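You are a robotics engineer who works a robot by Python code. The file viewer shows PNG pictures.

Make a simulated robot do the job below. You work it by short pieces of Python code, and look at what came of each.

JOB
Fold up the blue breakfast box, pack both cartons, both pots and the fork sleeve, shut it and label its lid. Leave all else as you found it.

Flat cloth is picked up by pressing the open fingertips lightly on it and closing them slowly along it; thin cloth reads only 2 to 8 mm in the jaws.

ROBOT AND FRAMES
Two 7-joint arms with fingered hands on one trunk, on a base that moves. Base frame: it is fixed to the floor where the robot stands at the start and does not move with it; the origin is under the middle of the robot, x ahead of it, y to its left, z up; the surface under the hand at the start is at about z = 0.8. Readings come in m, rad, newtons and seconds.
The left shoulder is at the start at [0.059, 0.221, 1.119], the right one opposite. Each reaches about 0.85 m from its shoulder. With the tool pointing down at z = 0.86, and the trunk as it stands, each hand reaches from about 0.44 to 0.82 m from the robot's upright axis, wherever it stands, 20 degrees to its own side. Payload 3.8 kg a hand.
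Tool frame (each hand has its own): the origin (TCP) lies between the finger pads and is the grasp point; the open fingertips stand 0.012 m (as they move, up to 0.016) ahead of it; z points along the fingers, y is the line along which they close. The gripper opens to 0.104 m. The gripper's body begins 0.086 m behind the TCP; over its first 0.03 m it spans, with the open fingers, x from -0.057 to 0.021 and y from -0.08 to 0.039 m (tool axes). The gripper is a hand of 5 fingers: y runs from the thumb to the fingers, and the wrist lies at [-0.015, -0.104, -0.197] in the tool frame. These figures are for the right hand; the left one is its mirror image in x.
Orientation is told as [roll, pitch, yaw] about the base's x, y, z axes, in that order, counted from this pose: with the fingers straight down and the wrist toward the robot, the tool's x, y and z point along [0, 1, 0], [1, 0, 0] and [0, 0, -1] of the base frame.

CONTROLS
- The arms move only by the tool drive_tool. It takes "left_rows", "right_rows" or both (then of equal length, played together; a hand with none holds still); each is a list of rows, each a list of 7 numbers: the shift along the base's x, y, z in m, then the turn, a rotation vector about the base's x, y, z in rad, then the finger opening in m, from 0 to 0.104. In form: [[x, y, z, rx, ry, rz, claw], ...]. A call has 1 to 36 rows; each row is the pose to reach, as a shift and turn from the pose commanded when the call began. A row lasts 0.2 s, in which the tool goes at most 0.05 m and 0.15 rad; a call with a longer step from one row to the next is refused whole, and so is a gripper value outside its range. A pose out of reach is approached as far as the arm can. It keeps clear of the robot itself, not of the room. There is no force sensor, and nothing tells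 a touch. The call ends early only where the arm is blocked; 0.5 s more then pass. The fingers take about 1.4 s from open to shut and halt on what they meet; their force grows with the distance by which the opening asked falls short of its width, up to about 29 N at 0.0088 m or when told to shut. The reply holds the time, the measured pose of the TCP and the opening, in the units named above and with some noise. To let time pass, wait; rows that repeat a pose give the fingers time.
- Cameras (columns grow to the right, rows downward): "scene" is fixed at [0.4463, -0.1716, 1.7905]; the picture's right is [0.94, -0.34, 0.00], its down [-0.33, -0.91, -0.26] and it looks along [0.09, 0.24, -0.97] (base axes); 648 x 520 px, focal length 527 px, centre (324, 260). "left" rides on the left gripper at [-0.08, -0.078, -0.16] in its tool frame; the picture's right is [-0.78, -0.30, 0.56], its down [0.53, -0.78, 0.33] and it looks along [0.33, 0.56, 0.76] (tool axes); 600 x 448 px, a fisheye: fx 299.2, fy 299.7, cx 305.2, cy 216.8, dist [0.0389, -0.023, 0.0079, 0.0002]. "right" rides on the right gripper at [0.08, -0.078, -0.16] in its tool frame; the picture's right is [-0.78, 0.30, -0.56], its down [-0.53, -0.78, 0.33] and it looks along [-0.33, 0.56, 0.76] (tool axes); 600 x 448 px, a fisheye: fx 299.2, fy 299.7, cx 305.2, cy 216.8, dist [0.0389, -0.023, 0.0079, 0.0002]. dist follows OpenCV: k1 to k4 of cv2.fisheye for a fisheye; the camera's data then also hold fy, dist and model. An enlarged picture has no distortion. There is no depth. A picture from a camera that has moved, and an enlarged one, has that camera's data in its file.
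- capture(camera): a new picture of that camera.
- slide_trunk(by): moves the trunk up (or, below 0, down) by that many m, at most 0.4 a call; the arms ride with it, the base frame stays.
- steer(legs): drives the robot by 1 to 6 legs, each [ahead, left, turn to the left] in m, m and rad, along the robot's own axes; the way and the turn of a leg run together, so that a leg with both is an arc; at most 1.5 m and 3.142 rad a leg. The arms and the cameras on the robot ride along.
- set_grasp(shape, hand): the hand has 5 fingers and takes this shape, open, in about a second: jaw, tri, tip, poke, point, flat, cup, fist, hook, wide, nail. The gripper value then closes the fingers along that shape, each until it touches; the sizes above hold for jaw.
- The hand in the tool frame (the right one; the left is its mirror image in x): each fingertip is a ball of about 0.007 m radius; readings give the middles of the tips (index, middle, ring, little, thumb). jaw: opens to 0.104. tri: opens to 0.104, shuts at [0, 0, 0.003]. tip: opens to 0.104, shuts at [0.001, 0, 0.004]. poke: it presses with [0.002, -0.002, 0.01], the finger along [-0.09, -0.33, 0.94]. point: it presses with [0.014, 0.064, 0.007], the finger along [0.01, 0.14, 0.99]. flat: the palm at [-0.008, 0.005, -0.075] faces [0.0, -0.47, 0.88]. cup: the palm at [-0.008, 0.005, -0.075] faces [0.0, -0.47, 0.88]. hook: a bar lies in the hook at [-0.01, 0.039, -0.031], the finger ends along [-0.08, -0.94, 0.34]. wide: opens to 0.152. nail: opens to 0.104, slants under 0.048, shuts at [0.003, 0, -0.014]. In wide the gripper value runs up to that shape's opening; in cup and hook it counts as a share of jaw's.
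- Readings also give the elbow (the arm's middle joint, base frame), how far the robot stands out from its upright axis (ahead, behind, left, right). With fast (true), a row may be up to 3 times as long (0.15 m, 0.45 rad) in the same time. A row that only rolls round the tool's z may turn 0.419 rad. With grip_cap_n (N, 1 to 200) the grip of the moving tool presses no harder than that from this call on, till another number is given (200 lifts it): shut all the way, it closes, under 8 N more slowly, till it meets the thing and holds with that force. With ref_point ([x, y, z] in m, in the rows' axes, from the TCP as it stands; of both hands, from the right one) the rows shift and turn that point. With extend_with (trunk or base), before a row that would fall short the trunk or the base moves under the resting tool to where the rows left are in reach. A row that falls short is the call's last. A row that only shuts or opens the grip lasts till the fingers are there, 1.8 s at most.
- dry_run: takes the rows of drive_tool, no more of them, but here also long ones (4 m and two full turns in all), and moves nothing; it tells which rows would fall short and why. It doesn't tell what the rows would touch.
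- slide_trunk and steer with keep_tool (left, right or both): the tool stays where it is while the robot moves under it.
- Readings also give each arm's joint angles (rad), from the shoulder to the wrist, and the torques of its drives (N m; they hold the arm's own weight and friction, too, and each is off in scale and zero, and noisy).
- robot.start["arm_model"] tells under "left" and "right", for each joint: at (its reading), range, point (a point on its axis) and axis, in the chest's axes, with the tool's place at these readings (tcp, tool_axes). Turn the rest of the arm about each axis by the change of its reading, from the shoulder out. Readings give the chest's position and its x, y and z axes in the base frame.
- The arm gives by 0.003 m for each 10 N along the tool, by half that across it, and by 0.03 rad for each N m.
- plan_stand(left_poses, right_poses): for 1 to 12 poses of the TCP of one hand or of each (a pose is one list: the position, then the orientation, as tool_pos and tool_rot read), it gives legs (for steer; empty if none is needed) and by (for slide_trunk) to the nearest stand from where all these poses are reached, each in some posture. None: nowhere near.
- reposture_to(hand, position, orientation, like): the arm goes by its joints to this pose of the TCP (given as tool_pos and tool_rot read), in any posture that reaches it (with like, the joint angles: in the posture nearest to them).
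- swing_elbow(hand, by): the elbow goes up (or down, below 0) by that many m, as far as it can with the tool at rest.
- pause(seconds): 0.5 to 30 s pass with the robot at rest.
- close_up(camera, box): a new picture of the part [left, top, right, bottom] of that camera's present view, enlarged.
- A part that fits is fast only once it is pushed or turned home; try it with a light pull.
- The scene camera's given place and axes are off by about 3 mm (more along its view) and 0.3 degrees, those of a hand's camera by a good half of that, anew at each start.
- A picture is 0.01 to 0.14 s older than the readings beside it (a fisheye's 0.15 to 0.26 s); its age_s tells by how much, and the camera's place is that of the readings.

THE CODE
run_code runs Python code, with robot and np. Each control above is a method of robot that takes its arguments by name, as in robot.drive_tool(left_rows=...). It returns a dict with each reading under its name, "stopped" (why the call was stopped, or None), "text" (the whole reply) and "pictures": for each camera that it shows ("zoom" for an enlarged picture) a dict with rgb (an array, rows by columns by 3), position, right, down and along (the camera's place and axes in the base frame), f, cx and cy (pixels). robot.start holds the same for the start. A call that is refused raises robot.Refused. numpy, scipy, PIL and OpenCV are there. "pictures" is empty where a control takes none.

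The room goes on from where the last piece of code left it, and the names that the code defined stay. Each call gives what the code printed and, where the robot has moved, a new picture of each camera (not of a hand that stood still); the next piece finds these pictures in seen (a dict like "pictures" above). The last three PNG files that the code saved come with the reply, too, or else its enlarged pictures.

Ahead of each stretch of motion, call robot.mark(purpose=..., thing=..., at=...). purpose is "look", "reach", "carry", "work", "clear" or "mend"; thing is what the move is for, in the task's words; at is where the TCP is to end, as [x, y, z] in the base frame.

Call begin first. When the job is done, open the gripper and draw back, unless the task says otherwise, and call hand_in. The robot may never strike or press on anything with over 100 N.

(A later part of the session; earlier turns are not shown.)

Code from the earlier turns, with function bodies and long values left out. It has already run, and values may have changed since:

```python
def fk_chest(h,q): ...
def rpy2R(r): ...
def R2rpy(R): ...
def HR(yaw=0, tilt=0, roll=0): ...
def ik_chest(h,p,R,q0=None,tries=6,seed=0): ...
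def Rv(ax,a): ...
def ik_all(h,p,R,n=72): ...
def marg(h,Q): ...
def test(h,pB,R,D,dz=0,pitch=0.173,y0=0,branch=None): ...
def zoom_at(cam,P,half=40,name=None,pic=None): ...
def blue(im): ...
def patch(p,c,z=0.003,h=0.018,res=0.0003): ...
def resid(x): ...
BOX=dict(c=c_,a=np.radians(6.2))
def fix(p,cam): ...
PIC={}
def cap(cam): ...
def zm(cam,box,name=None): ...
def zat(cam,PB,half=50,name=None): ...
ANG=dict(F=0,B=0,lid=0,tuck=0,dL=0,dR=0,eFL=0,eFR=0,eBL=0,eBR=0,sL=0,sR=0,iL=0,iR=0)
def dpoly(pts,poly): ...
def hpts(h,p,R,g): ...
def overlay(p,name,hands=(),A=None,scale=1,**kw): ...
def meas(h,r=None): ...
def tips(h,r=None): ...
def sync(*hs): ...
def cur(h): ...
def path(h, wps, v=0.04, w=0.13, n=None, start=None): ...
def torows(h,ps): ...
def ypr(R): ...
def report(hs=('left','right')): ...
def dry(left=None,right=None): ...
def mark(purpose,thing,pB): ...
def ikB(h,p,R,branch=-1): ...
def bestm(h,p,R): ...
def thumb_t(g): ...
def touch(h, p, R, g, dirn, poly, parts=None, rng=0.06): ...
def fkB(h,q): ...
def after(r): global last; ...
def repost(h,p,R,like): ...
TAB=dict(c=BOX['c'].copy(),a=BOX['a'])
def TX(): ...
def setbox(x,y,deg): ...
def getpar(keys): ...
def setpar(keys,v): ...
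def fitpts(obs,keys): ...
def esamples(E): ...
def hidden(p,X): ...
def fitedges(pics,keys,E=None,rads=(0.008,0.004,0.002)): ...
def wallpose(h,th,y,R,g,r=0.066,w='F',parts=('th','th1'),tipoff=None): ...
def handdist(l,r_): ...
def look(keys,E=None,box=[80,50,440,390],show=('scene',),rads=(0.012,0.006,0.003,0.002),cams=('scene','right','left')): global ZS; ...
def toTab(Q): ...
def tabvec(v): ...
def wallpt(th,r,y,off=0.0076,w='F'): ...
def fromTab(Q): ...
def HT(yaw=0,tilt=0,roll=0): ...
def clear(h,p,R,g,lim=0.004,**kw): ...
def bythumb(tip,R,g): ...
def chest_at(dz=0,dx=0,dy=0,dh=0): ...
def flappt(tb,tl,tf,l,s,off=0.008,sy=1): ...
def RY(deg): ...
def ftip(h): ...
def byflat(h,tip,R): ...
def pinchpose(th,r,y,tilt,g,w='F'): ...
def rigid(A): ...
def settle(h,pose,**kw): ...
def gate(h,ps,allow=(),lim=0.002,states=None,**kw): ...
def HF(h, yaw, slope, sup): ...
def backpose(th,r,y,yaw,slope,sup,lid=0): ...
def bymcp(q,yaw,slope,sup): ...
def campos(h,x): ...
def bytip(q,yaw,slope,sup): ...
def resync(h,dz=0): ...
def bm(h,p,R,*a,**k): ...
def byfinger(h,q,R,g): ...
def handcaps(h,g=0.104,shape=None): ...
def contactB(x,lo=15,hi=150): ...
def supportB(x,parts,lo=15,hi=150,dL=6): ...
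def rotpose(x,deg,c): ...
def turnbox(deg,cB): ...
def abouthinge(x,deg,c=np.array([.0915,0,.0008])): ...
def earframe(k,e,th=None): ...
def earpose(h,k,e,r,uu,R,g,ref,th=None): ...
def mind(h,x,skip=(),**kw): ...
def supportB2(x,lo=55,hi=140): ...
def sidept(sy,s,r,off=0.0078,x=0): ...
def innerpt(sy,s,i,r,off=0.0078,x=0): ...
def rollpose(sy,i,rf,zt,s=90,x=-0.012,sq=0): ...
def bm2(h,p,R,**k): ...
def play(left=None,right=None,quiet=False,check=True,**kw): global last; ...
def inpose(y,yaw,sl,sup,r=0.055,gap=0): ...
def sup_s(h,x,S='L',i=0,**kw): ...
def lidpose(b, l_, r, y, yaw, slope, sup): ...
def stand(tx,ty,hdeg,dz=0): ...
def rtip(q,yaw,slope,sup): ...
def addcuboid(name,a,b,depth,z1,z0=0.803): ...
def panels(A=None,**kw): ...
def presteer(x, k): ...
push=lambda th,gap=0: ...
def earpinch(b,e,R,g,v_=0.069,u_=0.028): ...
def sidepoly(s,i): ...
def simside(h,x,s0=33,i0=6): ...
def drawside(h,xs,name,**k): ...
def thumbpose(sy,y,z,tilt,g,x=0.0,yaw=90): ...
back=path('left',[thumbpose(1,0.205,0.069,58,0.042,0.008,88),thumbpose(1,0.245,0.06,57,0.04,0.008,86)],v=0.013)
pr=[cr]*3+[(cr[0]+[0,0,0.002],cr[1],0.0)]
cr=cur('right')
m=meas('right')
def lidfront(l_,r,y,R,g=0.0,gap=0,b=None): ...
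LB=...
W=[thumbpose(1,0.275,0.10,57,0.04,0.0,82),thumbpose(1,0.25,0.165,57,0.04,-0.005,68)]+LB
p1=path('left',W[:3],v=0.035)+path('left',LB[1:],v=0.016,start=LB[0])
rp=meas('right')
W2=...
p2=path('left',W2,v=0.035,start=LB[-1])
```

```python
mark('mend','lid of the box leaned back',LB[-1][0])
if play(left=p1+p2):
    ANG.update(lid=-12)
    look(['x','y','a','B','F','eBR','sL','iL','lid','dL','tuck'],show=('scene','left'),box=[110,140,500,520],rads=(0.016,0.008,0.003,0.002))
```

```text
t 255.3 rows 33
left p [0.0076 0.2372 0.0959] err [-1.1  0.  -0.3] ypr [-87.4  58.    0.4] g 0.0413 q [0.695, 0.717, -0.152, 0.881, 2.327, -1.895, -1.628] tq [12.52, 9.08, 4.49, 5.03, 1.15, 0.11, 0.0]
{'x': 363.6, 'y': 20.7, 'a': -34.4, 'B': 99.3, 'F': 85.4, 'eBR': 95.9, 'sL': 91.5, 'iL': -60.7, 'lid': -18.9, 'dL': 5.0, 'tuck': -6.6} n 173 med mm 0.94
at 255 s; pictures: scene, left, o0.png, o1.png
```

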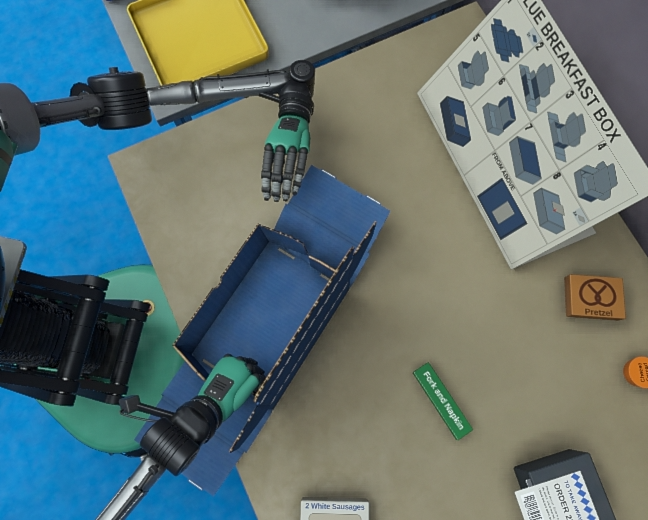

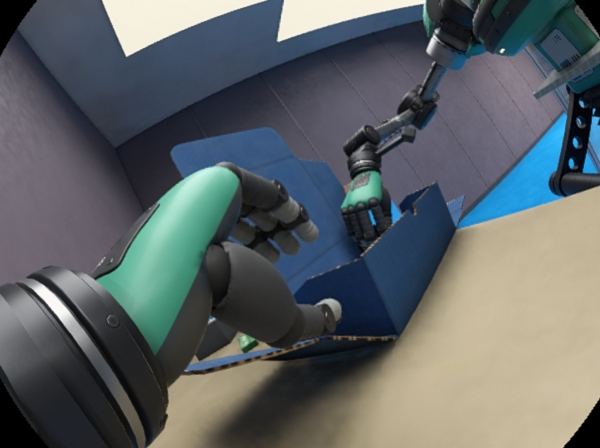

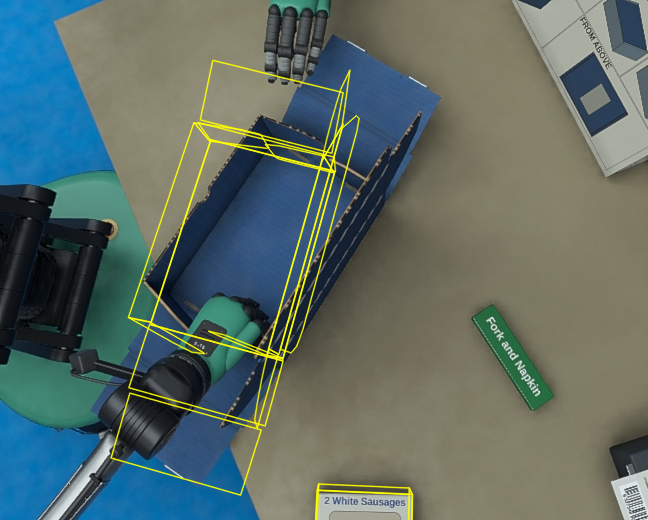

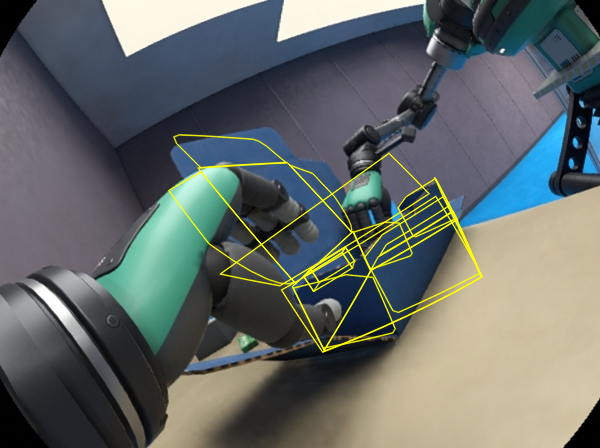

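```python
setbox(0.3544,0.0122,-31.9); pv=np.array([0.02,-0.1,0]); turnbox(-20,pv)
ANG.update(B=92,F=83,eBR=108,sL=45,iL=-10,lid=-3,dL=0,tuck=0,roll=0,pitch=0,dz=0,sR=0,eBL=89,eFL=83)
for c_ in ('scene','right','left'): cap(c_)
S_=PIC['scene']
fitpts([(S_,311,166,('iL',1)),(S_,388,210,('iL',2)),(S_,212,493,('iR',2)),(S_,175,346,('F',1)),(S_,259,225,('F',2))],['x','y','a','sL','F'])
look(['x','y','a','B','F','eBR','eBL','eFL','eFR','sL','iL','lid','dL','tuck'],show=('scene','left','right'),box=[110,140,500,520],rads=(0.01,0.006,0.003,0.002))
print(toTab(np.zeros(3)),np.degrees(BOX['a']-TAB['a'])); report(); print(tips('left').round(3),tips('right').round(3)); print(clear('left',*meas('left'),lim=0.03))
```

```text
{'x': np.float64(401.5), 'y': np.float64(4.2), 'a': np.float64(-52.3), 'sL': np.float64(36.8), 'F': np.float64(85.5)} res mm [5.5 3.3 2.9 3.  2.1]
{'x': 402.6, 'y': 2.7, 'a': -51.9, 'B': 91.1, 'F': 81.6, 'eBR': -55.1, 'eBL': 87.5, 'eFL': 80.3, 'eFR': 77.3, 'sL': 37.5, 'iL': -15.0, 'lid': -0.8, 'dL': 2.8, 'tuck': -1.5} n 499 med mm 0.61
[ 0.03626153 -0.18811513  0.        ] -58.12425227476317
left p [-0.1112  0.1934  0.0959] err [-1.  -0.3 -0.3] ypr [-67.4  58.    0.4] g 0.0413 q [0.695, 0.717, -0.152, 0.881, 2.327, -1.895, -1.628] tq [12.52, 9.08, 4.49, 5.03, 1.15, 0.11, 0.0]
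right p [ 0.0213 -0.1162  0.0278] err [0.9 0.4 3.1] ypr [ 99.    3.  -12.1] g 0.0 q [1.304, 0.785, -1.438, 1.885, 1.241, -0.78, -0.316] tq [10.36, 0.62, 5.61, 1.36, 0.2, 0.25, 0.16]
[[-0.109  0.174  0.117]
 [-0.094  0.18   0.118]
 [-0.08   0.19   0.12 ]
 [-0.071  0.205  0.128]
 [-0.116  0.205  0.07 ]] [[ 0.017 -0.108  0.023]
 [ 0.032 -0.112  0.028]
 [ 0.048 -0.113  0.035]
 [ 0.059 -0.109  0.049]
 [ 0.021 -0.121  0.025]]
['sL/th 22', 'iL/th 22']
at 255 s; pictures: o0.png, o1.png, o2.png
```

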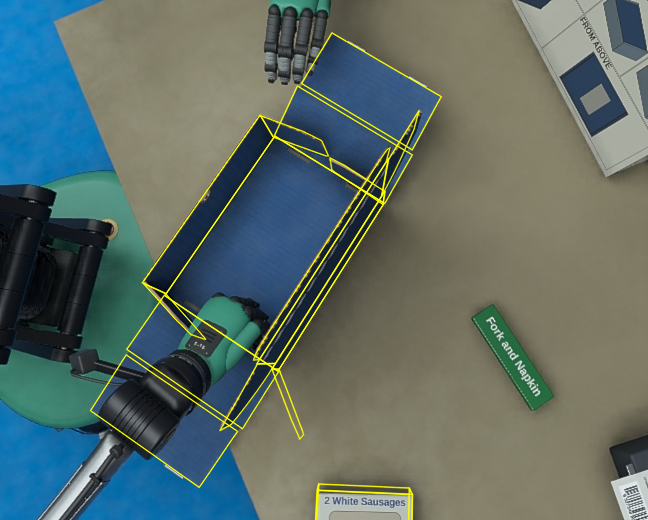

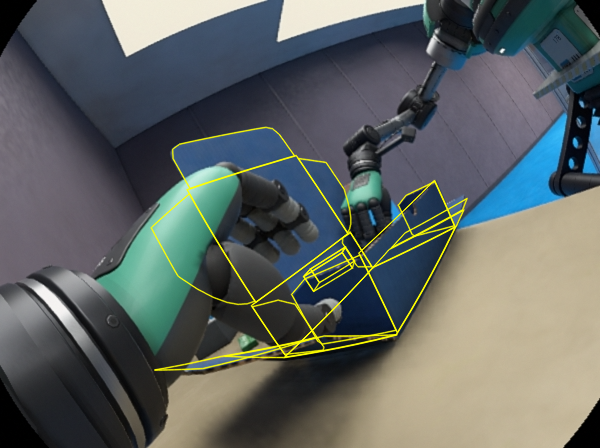

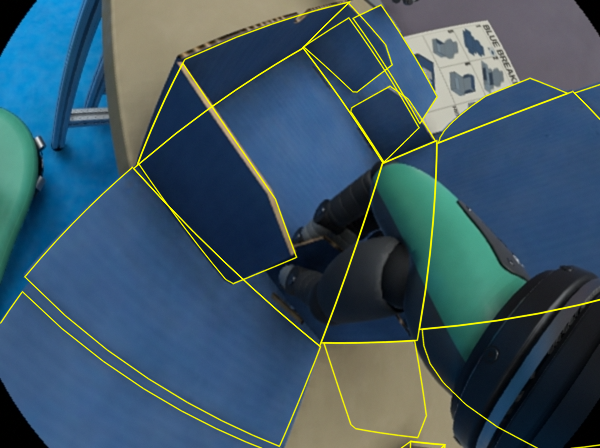

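```python
ANG.update(eBR=102)
m=meas('right'); cr=cur('right'); T=tips('right'); pc=(T[0]+T[4])/2; pv=pc*[1,1,0]; tloc=m[1].T@(pc-m[0]); print(pc,tloc)
def rpose(yaw,tilt,roll,dz=0):
    R=HR(yaw,tilt,roll); return (cr[0]+cr[1]@tloc-R@tloc+[0,0,dz],R,0.0)
def cornerpose(yaw,gap=0):
    R=HR(yaw,24); o,u,v,out=earframe('eFL',88); return (touch('left',o+u*0.05+v*0.012-R@[0.002,0.007,0.004],R,0.0,out,panels(eFL=88)['eFL'],rng=0.05)+out*gap,R,0.0)
x0=cornerpose(-80,0.016); print(x0[0],clear('left',*x0,lim=0.015),clear('left',*cornerpose(-86),lim=0.012,eFL=88))
p1=path('left',[(x0[0]+[-0.004,0.012,0.035],HR(-76,34),0.012),x0],v=0.025,w=0.12); print([mind('left',x) for x in p1])
ROT=21
p2=path('left',[rotpose(cornerpose(-82-6*t),ROT*t,pv) for t in (0,0.3,0.65,1)],v=0.012,w=0.07,start=x0)
pr=[cr]*len(p1)+path('right',[rpose(99+15*t,3,-12+14*t) for t in (0.5,1)],n=len(p2))
xe=rpose(93,3,2); print(clear('right',xe[0]+[0,0,0.003],xe[1],0.0,lim=0.008,eBR=108)); dry(left=p1+p2,right=pr)
```

```text
[ 0.01880894 -0.1143868   0.02405971] [0.00295 0.00195 0.0033 ]
[-0.09132581  0.16795312  0.05266875] ['F/idx1 15', 'eFL/mid1 10', 'sL/th1 4', 'iL/th1 7'] ['F/idx 4', 'eFL/mid -0']
[(0.02, 'iL/th'), (0.019, 'iL/th'), (0.019, 'iL/th'), (0.019, 'iL/th'), (0.018, 'sL/th'), (0.009, 'sL/th'), (0.004, 'sL/th1')]
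['eBR/idx -8', 'lid/lit1 7', 'dR/wrist -7']
19 every row is in reach
left fingertips at the last pose, as now bent (base frame): [[0.35, 0.181, 0.864], [0.365, 0.173, 0.864], [0.38, 0.167, 0.868], [0.395, 0.162, 0.879], [0.381, 0.224, 0.842]]
right fingertips at the last pose, as now bent (base frame): [[0.324, -0.077, 0.825], [0.336, -0.089, 0.826], [0.349, -0.1, 0.829], [0.364, -0.104, 0.84], [0.321, -0.09, 0.826]]
at 255 s; pictures: scene
```

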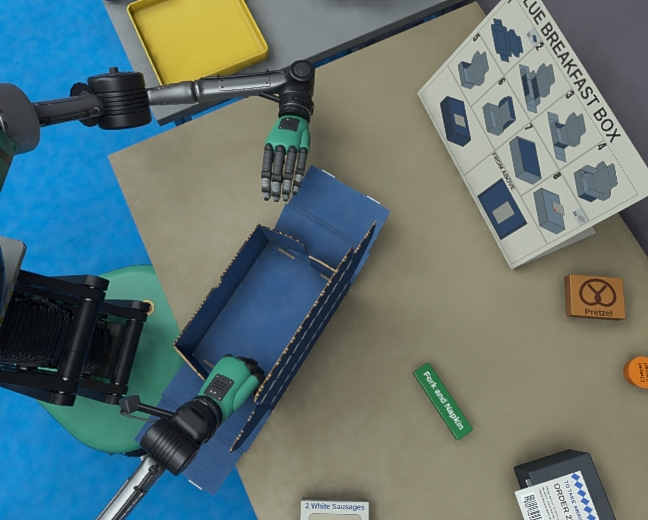

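```python
up=lambda x,d=0.007:(x[0]+[0,0,d],)+tuple(x[1:])
x0=up(cornerpose(-80,0.016))
p1=path('left',[(x0[0]+[-0.004,0.012,0.03],HR(-76,34),0.012),x0],v=0.025,w=0.12)
p2=path('left',[up(rotpose(cornerpose(-82-6*t),ROT*t,pv)) for t in (0,0.3,0.65,1)],v=0.012,w=0.07,start=x0)
pr=[cr]*len(p1)+path('right',[rpose(99+15*t,3,-12+14*t) for t in (0.5,1)],n=len(p2))
mark('mend','box turned back by its front left corner',p2[-1][0])
if play(left=p1+p2,right=pr):
    turnbox(18,pv); ANG.update(eFL=88,lid=-2)
    look(['x','y','a','B','F','eBL','eFL','sL','iL','lid','dL'],show=('scene','left','right'),box=[110,140,500,520],rads=(0.02,0.01,0.006,0.003,0.002)); print(tips('right').round(3))
```

```text
t 259.6 rows 19
left p [-0.178   0.0975  0.0583] err [ 0.4  0.9 -1.4] ypr [-67.1  24.1   0.2] g 0.0001 q [0.08, 1.124, -0.051, 1.838, 2.159, -1.332, -1.435] tq [7.39, 9.22, 7.49, 2.43, 1.06, 0.12, -0.09]
right p [ 0.0242 -0.1157  0.0269] err [ 2.6 -0.2  2.9] ypr [113.8   2.8   1.7] g 0.0001 q [1.318, 0.642, -1.372, 1.548, 1.791, -1.038, -0.873] tq [12.23, 0.39, 5.5, 1.44, 0.15, 0.2, 0.12]
{'x': 371.4, 'y': 19.5, 'a': -35.7, 'B': 90.7, 'F': 69.8, 'eBL': 90.1, 'eFL': 100.5, 'sL': 42.9, 'iL': -20.7, 'lid': -1.1, 'dL': 1.7} n 450 med mm 0.57
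[[ 0.02  -0.107  0.023]
 [ 0.037 -0.109  0.025]
 [ 0.052 -0.112  0.029]
 [ 0.068 -0.106  0.039]
 [ 0.025 -0.118  0.024]]
at 260 s; pictures: scene, right, left, o0.png, o1.png, o2.png
```

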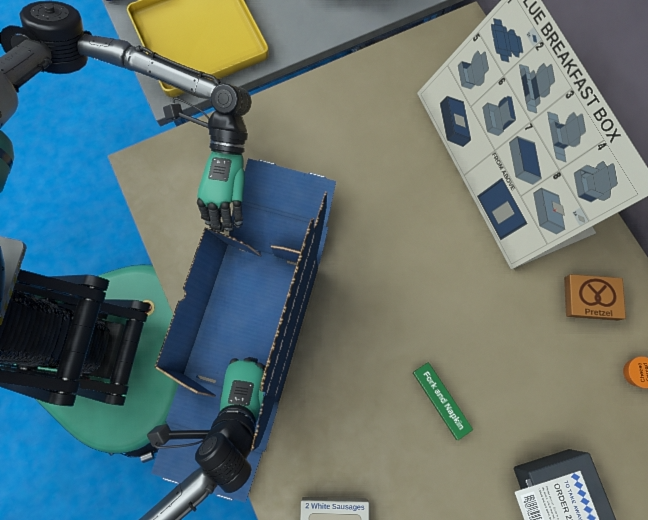

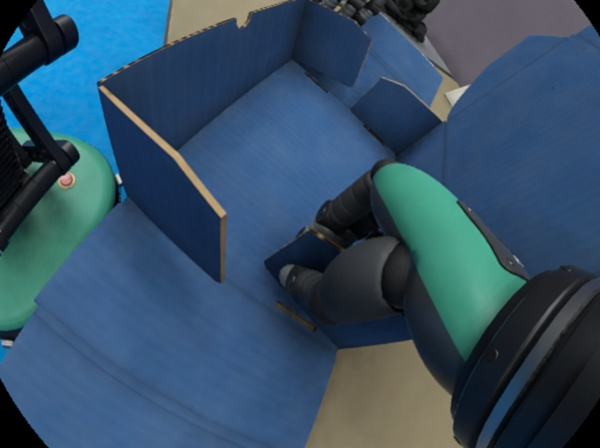

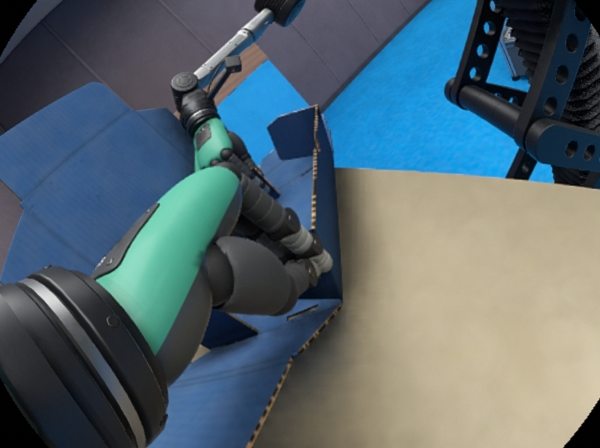

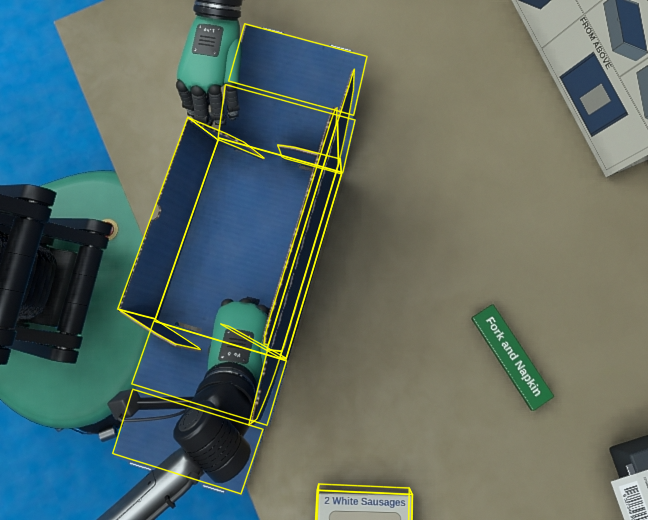

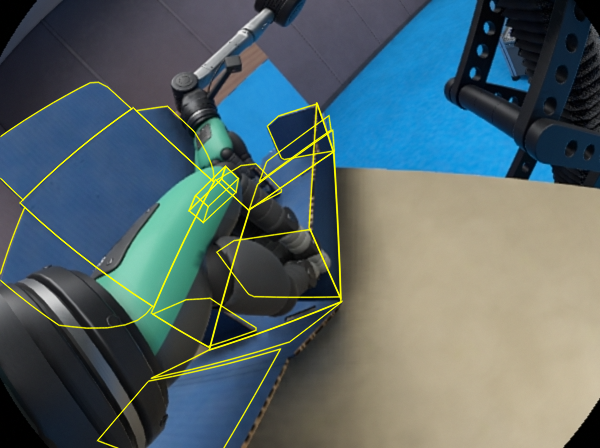

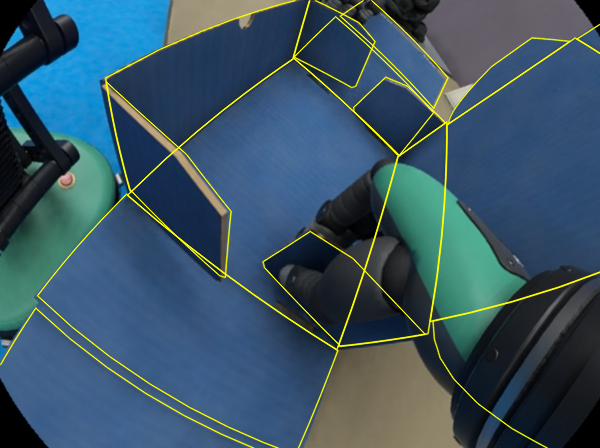

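```python
m=meas('right'); cr=cur('right'); T=tips('right'); pc=(T[0]+T[4])/2; tloc=m[1].T@(pc-m[0]); y_,t_,r_=ypr(cr[1]); print(y_,t_,r_)
ANG.update(eFL=87,sL=38,iL=-15,F=70)
def earpinchL(f,e,R,g,v_=0.058,u_=0.05):
    o,u,v,out=earframe('eFL',e,f); return (o+v*v_+u*u_-R@[0,0,0.003],R,g)
x0=earpinchL(70,87,HR(-86,4),0.04); c=cur('left'); print(c[0],x0[0])
p1=path('left',[(c[0]+[0.002,0.014,0.025],HR(-84,20),0.0),(np.array([-0.085,0.15,0.125]),HR(-85,12),0.022),(x0[0]+[0,0,0.05],x0[1],0.04)],v=0.025,w=0.1)
print([mind('left',x) for x in p1],[mind('left',x) for x in path('left',[x0],start=p1[-1],v=0.02)])
xr=rpose(y_-2,3,9); print(clear('right',xr[0]+[0,0,0.003],xr[1],0,lim=0.006,eBR=102))
pr=path('right',[xr],n=len(p1))
mark('mend','front left ear of the box',x0[0])
if play(left=p1,right=pr):
    look(['x','y','a','B','F','eBL','eFL','sL','iL','lid','dL','dR'],show=('scene','left'),box=[110,140,500,520],rads=(0.012,0.006,0.003,0.002)); print(tips('right').round(3))
```

```text
97.8 3.0 2.0
[-0.10919289  0.14725363  0.0597451 ] [-0.05418813  0.13324425  0.07058731]
[(0.006, 'eFL/ring'), (0.014, 'eFL/mid'), (0.019, 'eFL/ring'), (0.025, 'eFL/mid'), (0.025, 'eFL/mid'), (0.026, 'eFL/th')] [(0.022, 'eFL/th'), (0.018, 'eFL/mid'), (0.018, 'eFL/mid'), (0.018, 'eFL/mid')]
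['B/lit1 2', 'eBR/th -8', 'lid/palm -6', 'dR/wrist -33']
t 262.6 rows 6
left p [-0.0537  0.1325  0.1197] err [ 0.5 -0.7 -0.9] ypr [-85.9   4.1  -0.1] g 0.0363 q [0.73, 1.023, -0.422, 1.836, 1.815, -1.546, -1.033] tq [10.05, 6.76, 7.66, 2.57, 0.82, 0.6, -0.1]
right p [ 0.0274 -0.1138  0.0281] err [ 3.5 -1.4  4.5] ypr [95.7  3.   8.3] g 0.0006 q [1.319, 0.593, -1.356, 1.445, 1.862, -1.119, -0.859] tq [11.19, 0.24, 5.26, 0.97, 0.19, -0.04, 0.17]
{'x': 371.3, 'y': 19.4, 'a': -35.3, 'B': 90.8, 'F': 69.3, 'eBL': 88.6, 'eFL': 84.1, 'sL': 38.4, 'iL': -16.5, 'lid': -5.8, 'dL': 1.4, 'dR': -1.3} n 446 med mm 0.64
[[ 0.021 -0.107  0.025]
 [ 0.036 -0.109  0.025]
 [ 0.053 -0.113  0.025]
 [ 0.07  -0.107  0.035]
 [ 0.025 -0.118  0.026]]
at 263 s; pictures: scene, right, left, o0.png, o1.png
```

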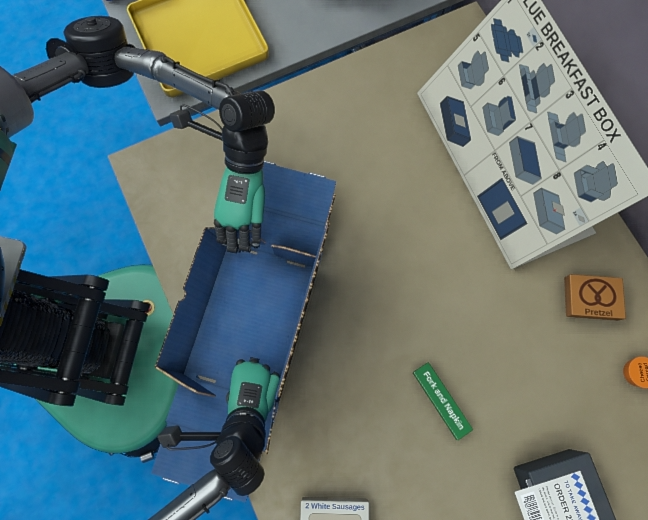

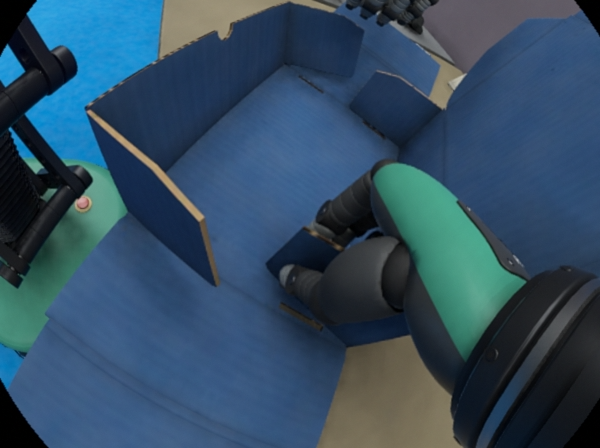

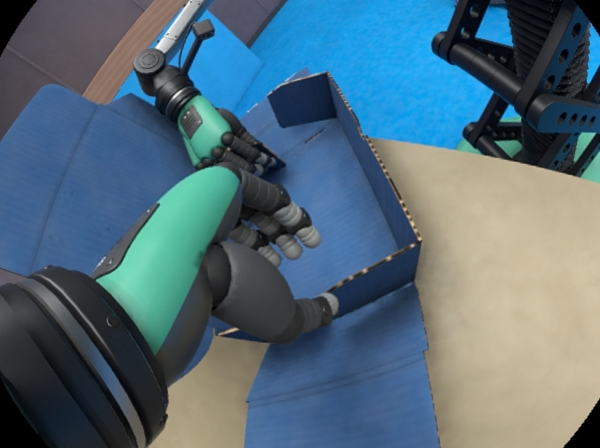

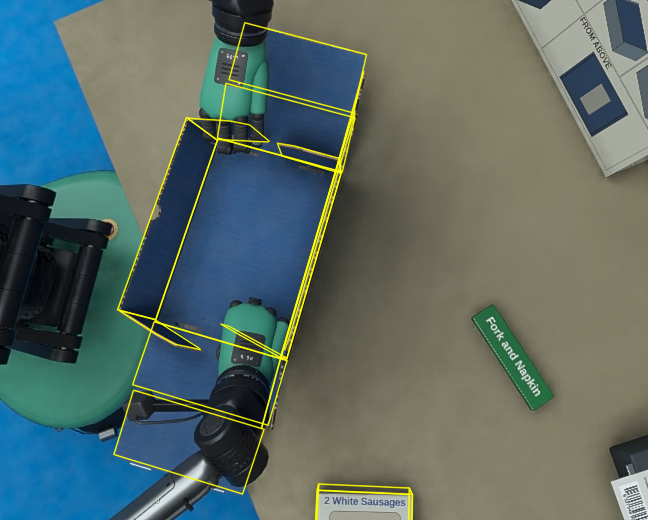

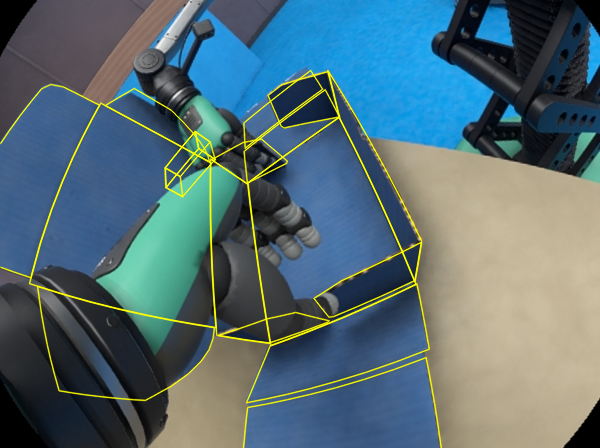

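```python
x0=earpinchL(69.3,84,HR(-86,4),0.036)
AR=[earpinchL(f,e,HR(yw,4,ro),0.0) for f,e,yw,ro in ((77,88,-88,-2),(85,92,-90,-4),(91.5,93,-91,-6))]
pl=path('left',[x0],v=0.02)+[(x0[0],x0[1],0.0)]; pl+=path('left',AR,v=0.009,start=pl[-1]); pl.append((AR[-1][0]-[0,0,0.001],)+AR[-1][1:])
print([x[0].round(3) for x in AR],clear('left',*AR[-1],lim=0.012,F=91,eFL=93))
m=meas('right'); cr=cur('right'); T=tips('right'); pc=(T[0]+T[4])/2; tloc=m[1].T@(pc-m[0]); rel=pc[:2]-[.0915,-.13]; v_=np.linalg.norm(rel); e_=np.degrees(np.arctan2(-rel[0],-rel[1])); print(pc,v_,e_,(m[0]-cr[0]))
def g2(e,yaw,roll,z):
    R=HR(yaw,3,roll); return (np.array([.0915-v_*np.sin(np.radians(e)),-.13-v_*np.cos(np.radians(e)),z])-R@tloc,R,0.0)
zc=(cr[0]+cr[1]@tloc)[2]
RW=[g2(e_,96,9,zc+0.005),g2(110,94,8,zc+0.0055),g2(117,92,7,zc+0.005),g2(117,92,7,zc+0.002),g2(117,92,7,zc-0.0005)]
print([x[0].round(4) for x in RW],cr[0].round(4),clear('right',RW[-1][0]+[0,0,.004],RW[-1][1],0,lim=0.006,eBR=117,lid=-8))
mark('mend','front wall of the box pulled upright',AR[-1][0])
if play(left=pl):
    ANG.update(F=90,eFL=92)
    look(['x','y','a','B','F','eBL','eFL','lid'],show=('scene','right'),box=[110,140,500,520],rads=(0.012,0.006,0.003,0.002))
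```

```text
[array([-0.046,  0.132,  0.066]), array([-0.038,  0.128,  0.059]), array([-0.032,  0.127,  0.052])] ['eFL/th -9', 'eBL/lit 2']
[ 0.02314851 -0.11266193  0.02554387] 0.07051620476063133 104.2334657647939 [ 0.00352024 -0.00143093  0.00448209]
[array([ 0.0267, -0.1138,  0.0286]), array([ 0.0287, -0.1072,  0.0292]), array([ 0.0321, -0.0994,  0.0287]), array([ 0.0321, -0.0994,  0.0257]), array([ 0.0321, -0.0994,  0.0232])] [ 0.0232 -0.1124  0.0236] ['B/lit1 -6', 'eBR/th -8', 'lid/lit1 -8', 'dR/wrist -24']
t 267.1 rows 11
left p [-0.0328  0.1269  0.053 ] err [-0.8 -0.3  1.8] ypr [-91.2   3.8  -6.4] g 0.0 q [0.805, 0.843, -0.569, 1.578, 1.721, -1.639, -1.173] tq [11.97, 3.78, 6.33, 3.29, 0.41, 1.28, -0.29]
{'x': 371.7, 'y': 18.9, 'a': -35.6, 'B': 91.4, 'F': 89.8, 'eBL': 87.7, 'eFL': 93.8, 'lid': -7.4} n 378 med mm 0.98
at 267 s; pictures: scene, left, o0.png, o1.png
```

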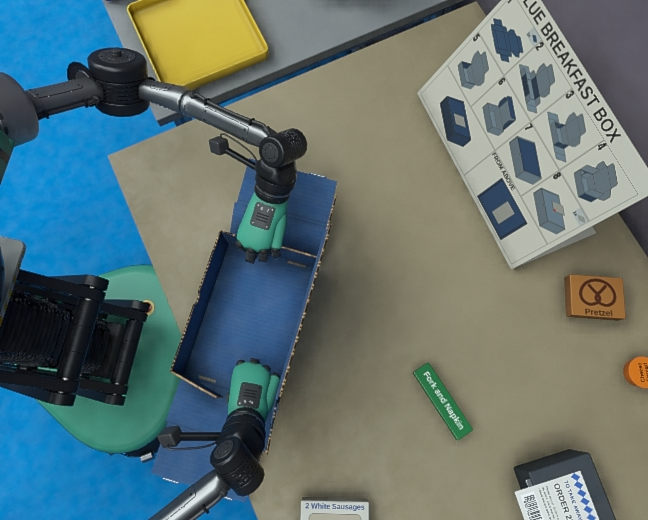

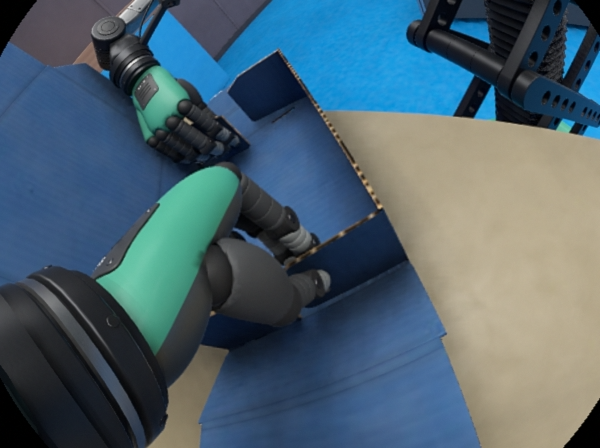

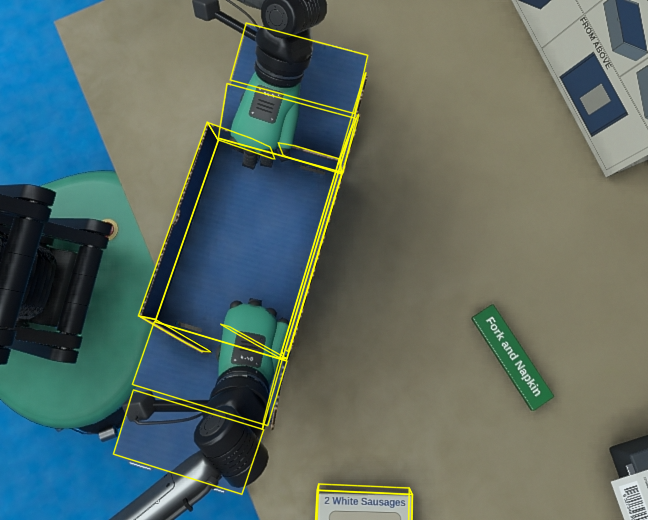

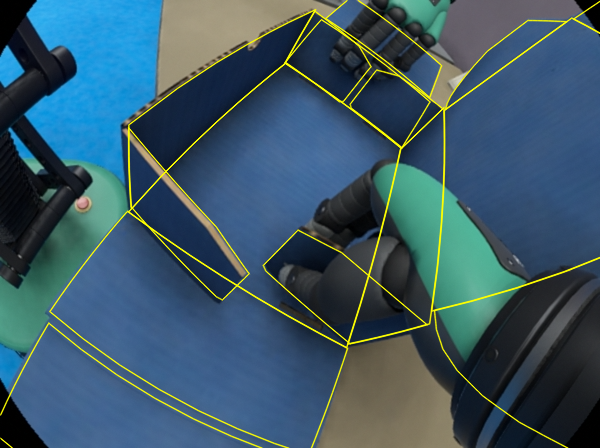

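```python
RW=[g2(e_,96,8.5,zc+0.005),g2(110,95,7,zc+0.0055),g2(117,94,5,zc+0.005),g2(117,94,5,zc+0.002),g2(117,94,5,zc-0.0005)]
RW=[(x[0]-[0.001*min(i,2),0,0],)+x[1:] for i,x in enumerate(RW)]
mark('work','back wall of the box held upright',RW[-1][0])
if play(right=RW):
    ANG.update(eBR=116)
    look(['x','y','a','B','F','eBL','lid','dL'],show=('scene','right'),box=[110,140,500,520],rads=(0.008,0.004,0.002)); print(tips('right').round(3)); report(['left'])
```

```text
t 268.3 rows 5
right p [ 0.0336 -0.1007  0.0285] err [ 3.6 -1.4  5.1] ypr [93.7  3.1  4.5] g 0.0 q [1.319, 0.592, -1.361, 1.482, 1.792, -1.047, -0.81] tq [11.01, -1.11, 4.85, 2.58, 0.4, 0.45, 0.07]
{'x': 372.5, 'y': 19.3, 'a': -34.9, 'B': 90.4, 'F': 91.3, 'eBL': 88.8, 'lid': -4.2, 'dL': 1.9} n 369 med mm 0.62
[[ 0.026 -0.094  0.025]
 [ 0.042 -0.099  0.026]
 [ 0.059 -0.102  0.028]
 [ 0.075 -0.098  0.038]
 [ 0.028 -0.107  0.027]]
left p [-0.0327  0.1262  0.0532] err [-0.6 -0.6  2. ] ypr [-91.5   3.7  -6.3] g 0.0 q [0.805, 0.843, -0.569, 1.578, 1.719, -1.639, -1.173] tq [11.63, 3.44, 6.24, 3.19, 0.59, 1.12, -0.23]
at 268 s; pictures: scene, right, o0.png, o1.png
```

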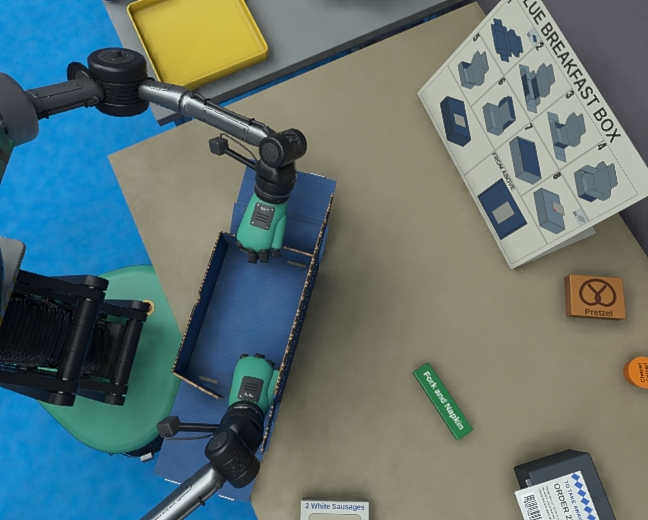

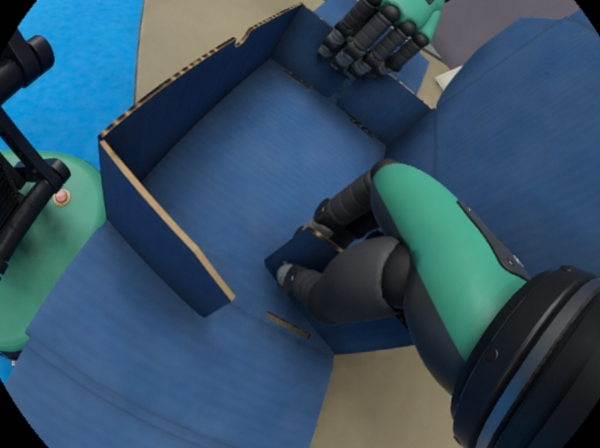

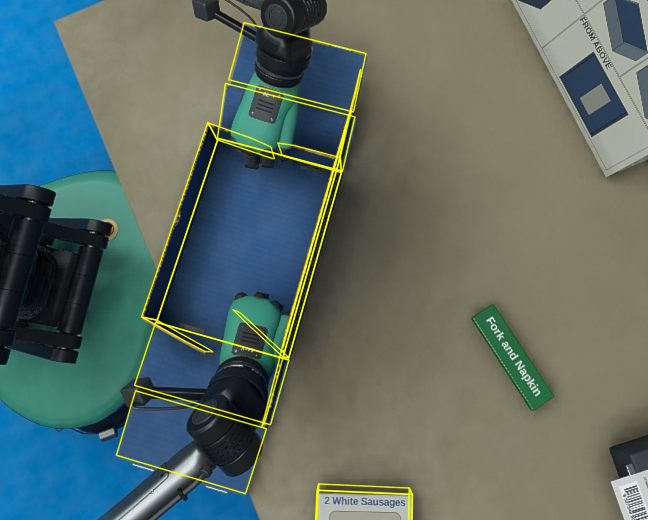

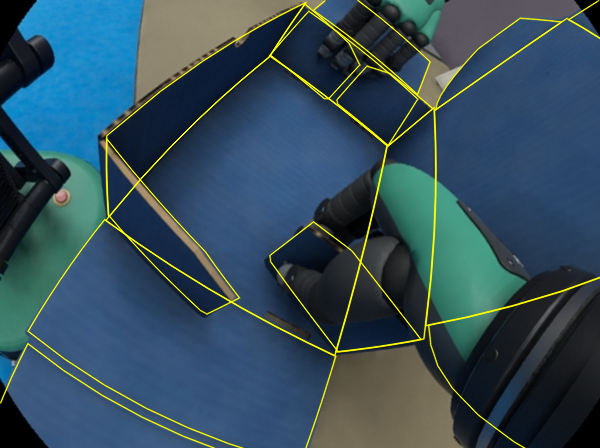

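```python
SG,IG=np.meshgrid(np.arange(24,92,1.5),np.arange(-20,184,2.),indexing='ij'); SP_=sidepoly(SG.ravel(),IG.ravel())
ANG.update(F=85,eFL=88,sL=38,iL=-16)
c=cur('left'); m=meas('right'); cr=cur('right'); T=tips('right'); pc=(T[0]+T[4])/2; tloc=m[1].T@(pc-m[0]); y_,t_,r_=ypr(cr[1])
WL=[(c[0]+[-0.002,0.004,0.055],c[1],0.04),(np.array([-0.04,0.2,0.135]),HR(-80,20),0.025),(np.array([-0.04,0.3,0.105]),HR(-72,36),0.0),thumbpose(1,0.315,0.035,43,0.0,-0.035,70),thumbpose(1,0.298,0.013,45,0.0,-0.025,73)]
p1=[(c[0]+[0,0,0.001],c[1],0.032)]; p1+=path('left',WL,v=0.04,w=0.13,start=p1[0])
print([mind('left',x) for x in p1])
WA=[thumbpose(1,0.265,0.014,45,0.0,-0.012,78),thumbpose(1,0.242,0.036,51,0.006,0.002,82),thumbpose(1,0.232,0.058,57,0.028,0.012,86),thumbpose(1,0.222,0.069,58,0.04,0.015,87),thumbpose(1,0.172,0.0695,58,0.043,0.015,88)]
p2=path('left',WA,v=0.013,w=0.08,start=p1[-1])
for j,x in enumerate(p2): print(j,simside('left',x,s0=38,i0=-16),mind('left',x,skip=('sL','iL','eFL','eBL'),lid=-8))
drawside('left',p2,'z1.png',s0=38,i0=-16)
pr=path('right',[rpose(y_,3,10)],n=4); dry(left=p1+p2,right=pr)
```

```text
[(0.01, 'eFL/th'), (0.011, 'eFL/th'), (0.024, 'eFL/th'), (0.033, 'eFL/idx'), (0.044, 'eFL/idx'), (0.052, 'iL/th'), (0.037, 'iL/th'), (0.018, 'iL/th'), (0.014, 'iL/idx'), (0.015, 'iL/idx'), (0.018, 'iL/idx1'), (0.012, 'table/th')]
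0 (np.float64(37.5), np.float64(-16.0), []) (0.012, 'table/th')
1 (np.float64(37.5), np.float64(-16.0), [('idx1', 'i'), ('lit1', 'i'), ('mid1', 'i')]) (0.012, 'table/th')
2 (np.float64(39.0), np.float64(-14.0), [('idx1', 'i'), ('mid1', 'i')]) (0.012, 'table/th')
3 (np.float64(40.5), np.float64(-12.0), [('idx1', 'i'), ('mid1', 'i')]) (0.016, 'table/th1')
4 (np.float64(43.5), np.float64(-8.0), [('lit', 'i'), ('lit1', 'i')]) (0.018, 'table/th')
5 (np.float64(49.5), np.float64(-10.0), [('lit1', 'i')]) (0.028, 'table/th')
6 (np.float64(52.5), np.float64(-6.0), [('idx1', 'i'), ('lit1', 'i'), ('mid1', 'i'), ('ring1', 'i')]) (0.033, 'table/wrist')
7 (np.float64(55.5), np.float64(-2.0), [('idx1', 'i'), ('mid', 'i'), ('mid1', 'i'), ('ring1', 'i')]) (0.036, 'table/wrist')
8 (np.float64(57.0), np.float64(4.0), [('mid', 'i'), ('mid1', 'i'), ('ring1', 'i')]) (0.039, 'table/wrist')
9 (np.float64(61.5), np.float64(4.0), [('idx', 'i'), ('mid', 'i'), ('mid1', 'i')]) (0.041, 'dL/lit1')
10 (np.float64(67.5), np.float64(2.0), [('idx', 'i'), ('mid', 'i')]) (0.035, 'dL/lit1')
11 (np.float64(72.0), np.float64(4.0), [('idx', 'i'), ('mid', 'i')]) (0.03, 'dL/lit1')
12 (np.float64(79.5), np.float64(0.0), [('idx', 'i'), ('mid', 'i')]) (0.028, 'dL/lit1')
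13 (np.float64(85.5), np.float64(4.0), [('idx', 'i'), ('mid', 'i')]) (0.027, 'dL/lit1')
14 (np.float64(88.5), np.float64(8.0), [('idx', 'i'), ('mid', 'i')]) (0.026, 'dL/lit1')
27 every row is in reach
left fingertips at the last pose, as now bent (base frame): [[0.468, 0.14, 0.9], [0.483, 0.129, 0.901], [0.498, 0.123, 0.902], [0.517, 0.126, 0.907], [0.477, 0.143, 0.892]]
right fingertips at the last pose, as now bent (base frame): [[0.338, -0.071, 0.825], [0.348, -0.084, 0.824], [0.361, -0.095, 0.823], [0.377, -0.101, 0.833], [0.332, -0.083, 0.826]]
at 268 s; pictures: scene, z1.png
```

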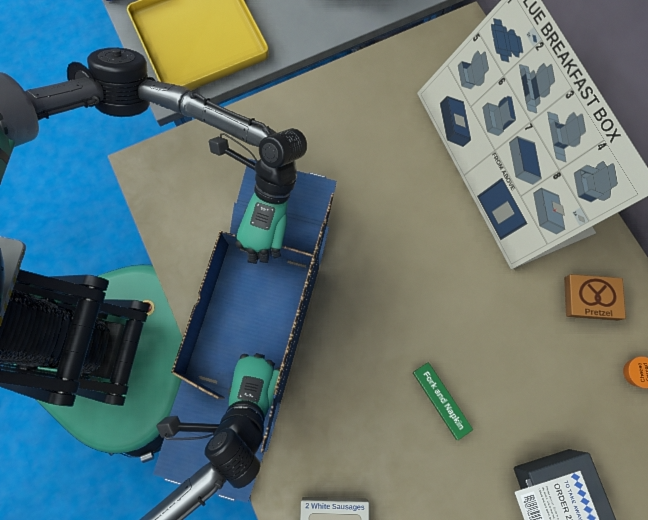

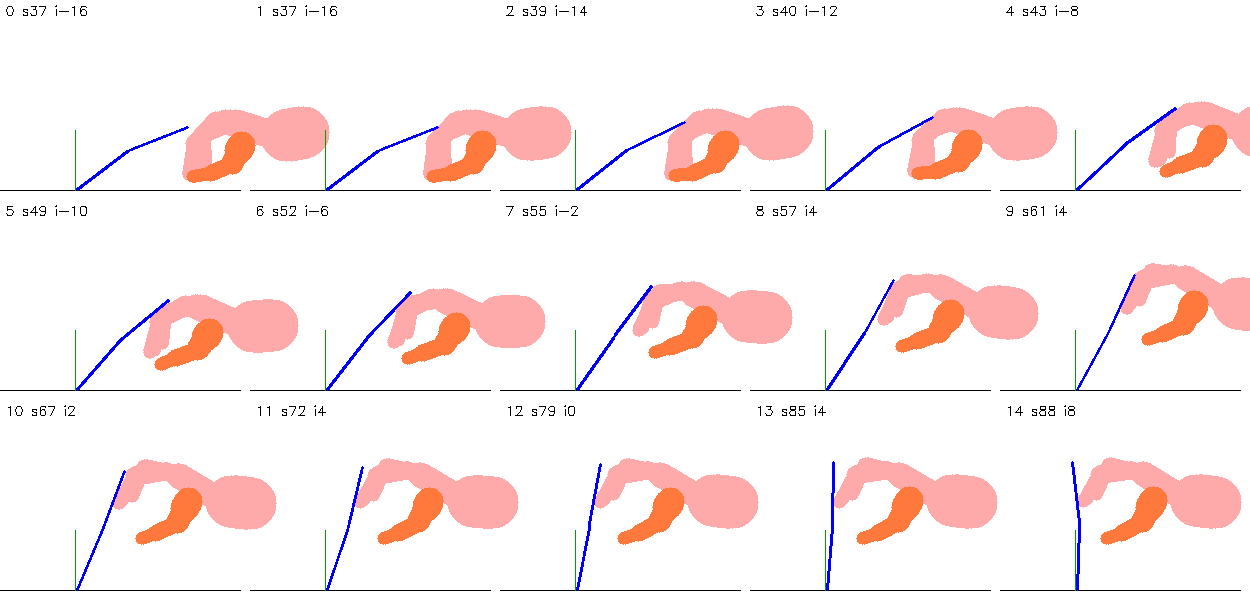

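```python
mark('reach','left side wall of the box',p1[-1][0])
if play(left=p1,right=pr):
    ANG.update(lid=-8)
    look(['x','y','a','B','F','eBL','eFL','sL','iL','lid','dL'],show=('scene','left'),box=[110,140,500,520],rads=(0.01,0.005,0.003,0.002)); print(tips('left').round(3),panels()['iL'].round(3))
```

```text
t 271.2 rows 12
left p [-0.0256  0.2969  0.0197] err [-1.7  2.3 -1.1] ypr [-72.7  45.3   0.2] g 0.0 q [0.688, 0.803, -0.187, 0.684, 2.169, -1.826, -1.834] tq [11.27, 8.69, 4.03, 5.04, 1.28, -0.06, -0.06]
right p [ 0.0322 -0.1015  0.0289] err [ 3.7 -1.1  6. ] ypr [93.2  3.1  9.1] g 0.0 q [1.321, 0.548, -1.347, 1.393, 1.852, -1.119, -0.834] tq [10.6, -1.96, 4.12, 1.79, 0.6, 0.05, 0.13]
{'x': 381.2, 'y': 22.1, 'a': -37.6, 'B': 94.3, 'F': 72.9, 'eBL': 90.1, 'eFL': 103.5, 'sL': 48.7, 'iL': -35.5, 'lid': -15.6, 'dL': -2.5} n 386 med mm 0.89
[[-0.049  0.281  0.019]
 [-0.033  0.287  0.019]
 [-0.018  0.298  0.019]
 [-0.007  0.309  0.03 ]
 [-0.045  0.29   0.014]] [[-0.089  0.193  0.067]
 [-0.086  0.272  0.085]
 [ 0.086  0.272  0.085]
 [ 0.089  0.193  0.067]]
at 271 s; pictures: scene, right, left, o0.png, o1.png
```

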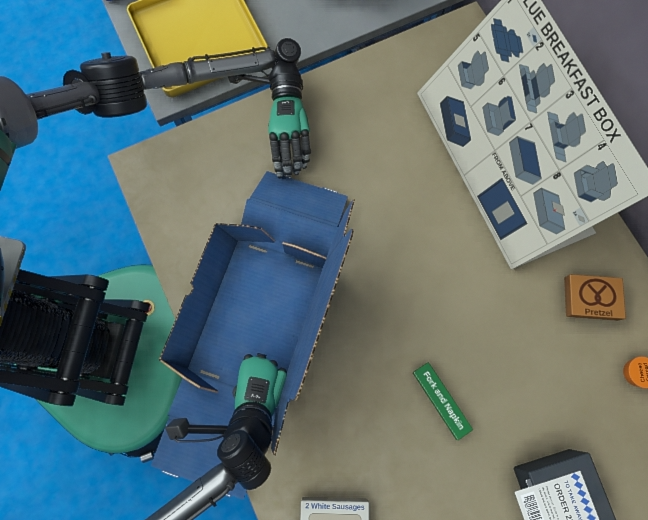

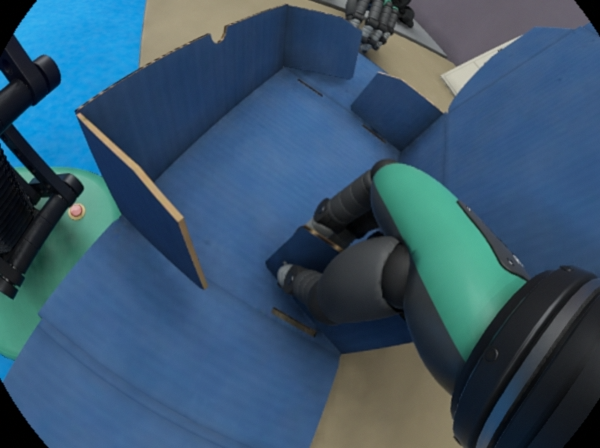

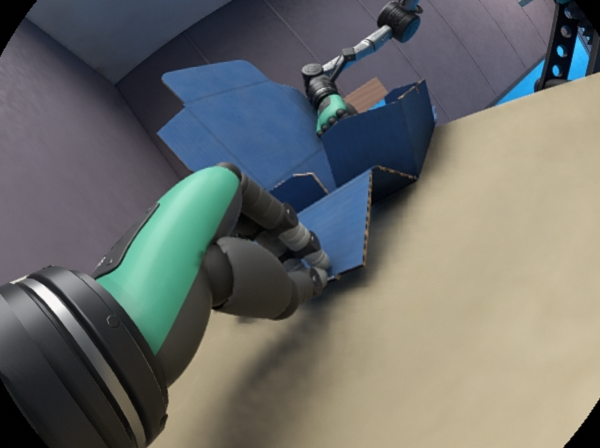

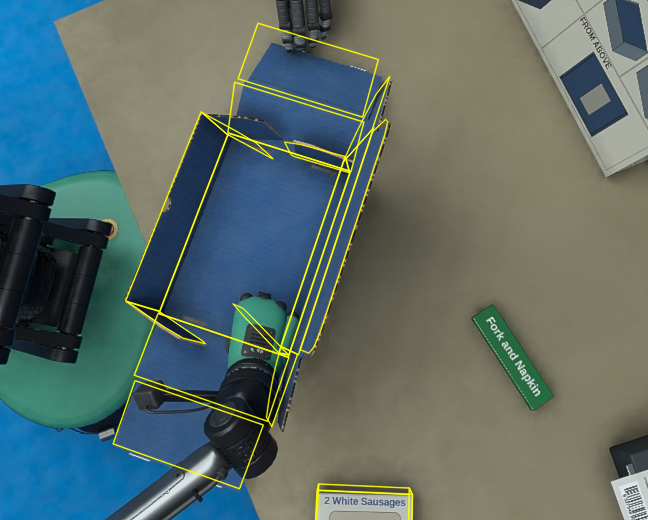

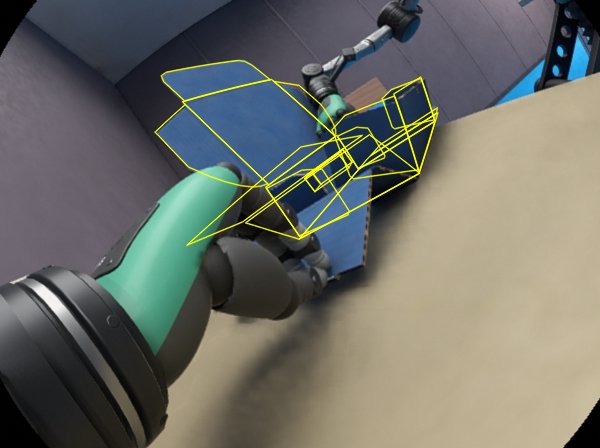

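```python
p=cap('scene'); 
zm('scene',[110,140,500,520],'a.png')
pl=cap('left'); pr=cap('right')
from PIL import Image
Image.fromarray(pl['rgb']).save('l.png'); Image.fromarray(pr['rgb']).save('r.png')
print(ANG); print(BOX)
```

```text
{'F': 72.85724427181806, 'B': 94.33833945730476, 'lid': -15.58301094592092, 'tuck': -1.5179577499321435, 'dL': -2.5025695600431614, 'dR': -1.2668997280581007, 'eFL': 103.49289940191173, 'eFR': 77.29170402932282, 'eBL': 90.06763480233785, 'eBR': 116, 'sL': 48.65988296971433, 'sR': 0, 'iL': -35.53156045544203, 'iR': 0, 'roll': 0, 'pitch': 0, 'dz': 0}
{'c': array([0.3811928 , 0.02213572, 0.8038    ]), 'a': np.float64(-0.6563892326779035)}
at 271 s; pictures: a.png, l.png, r.png
```

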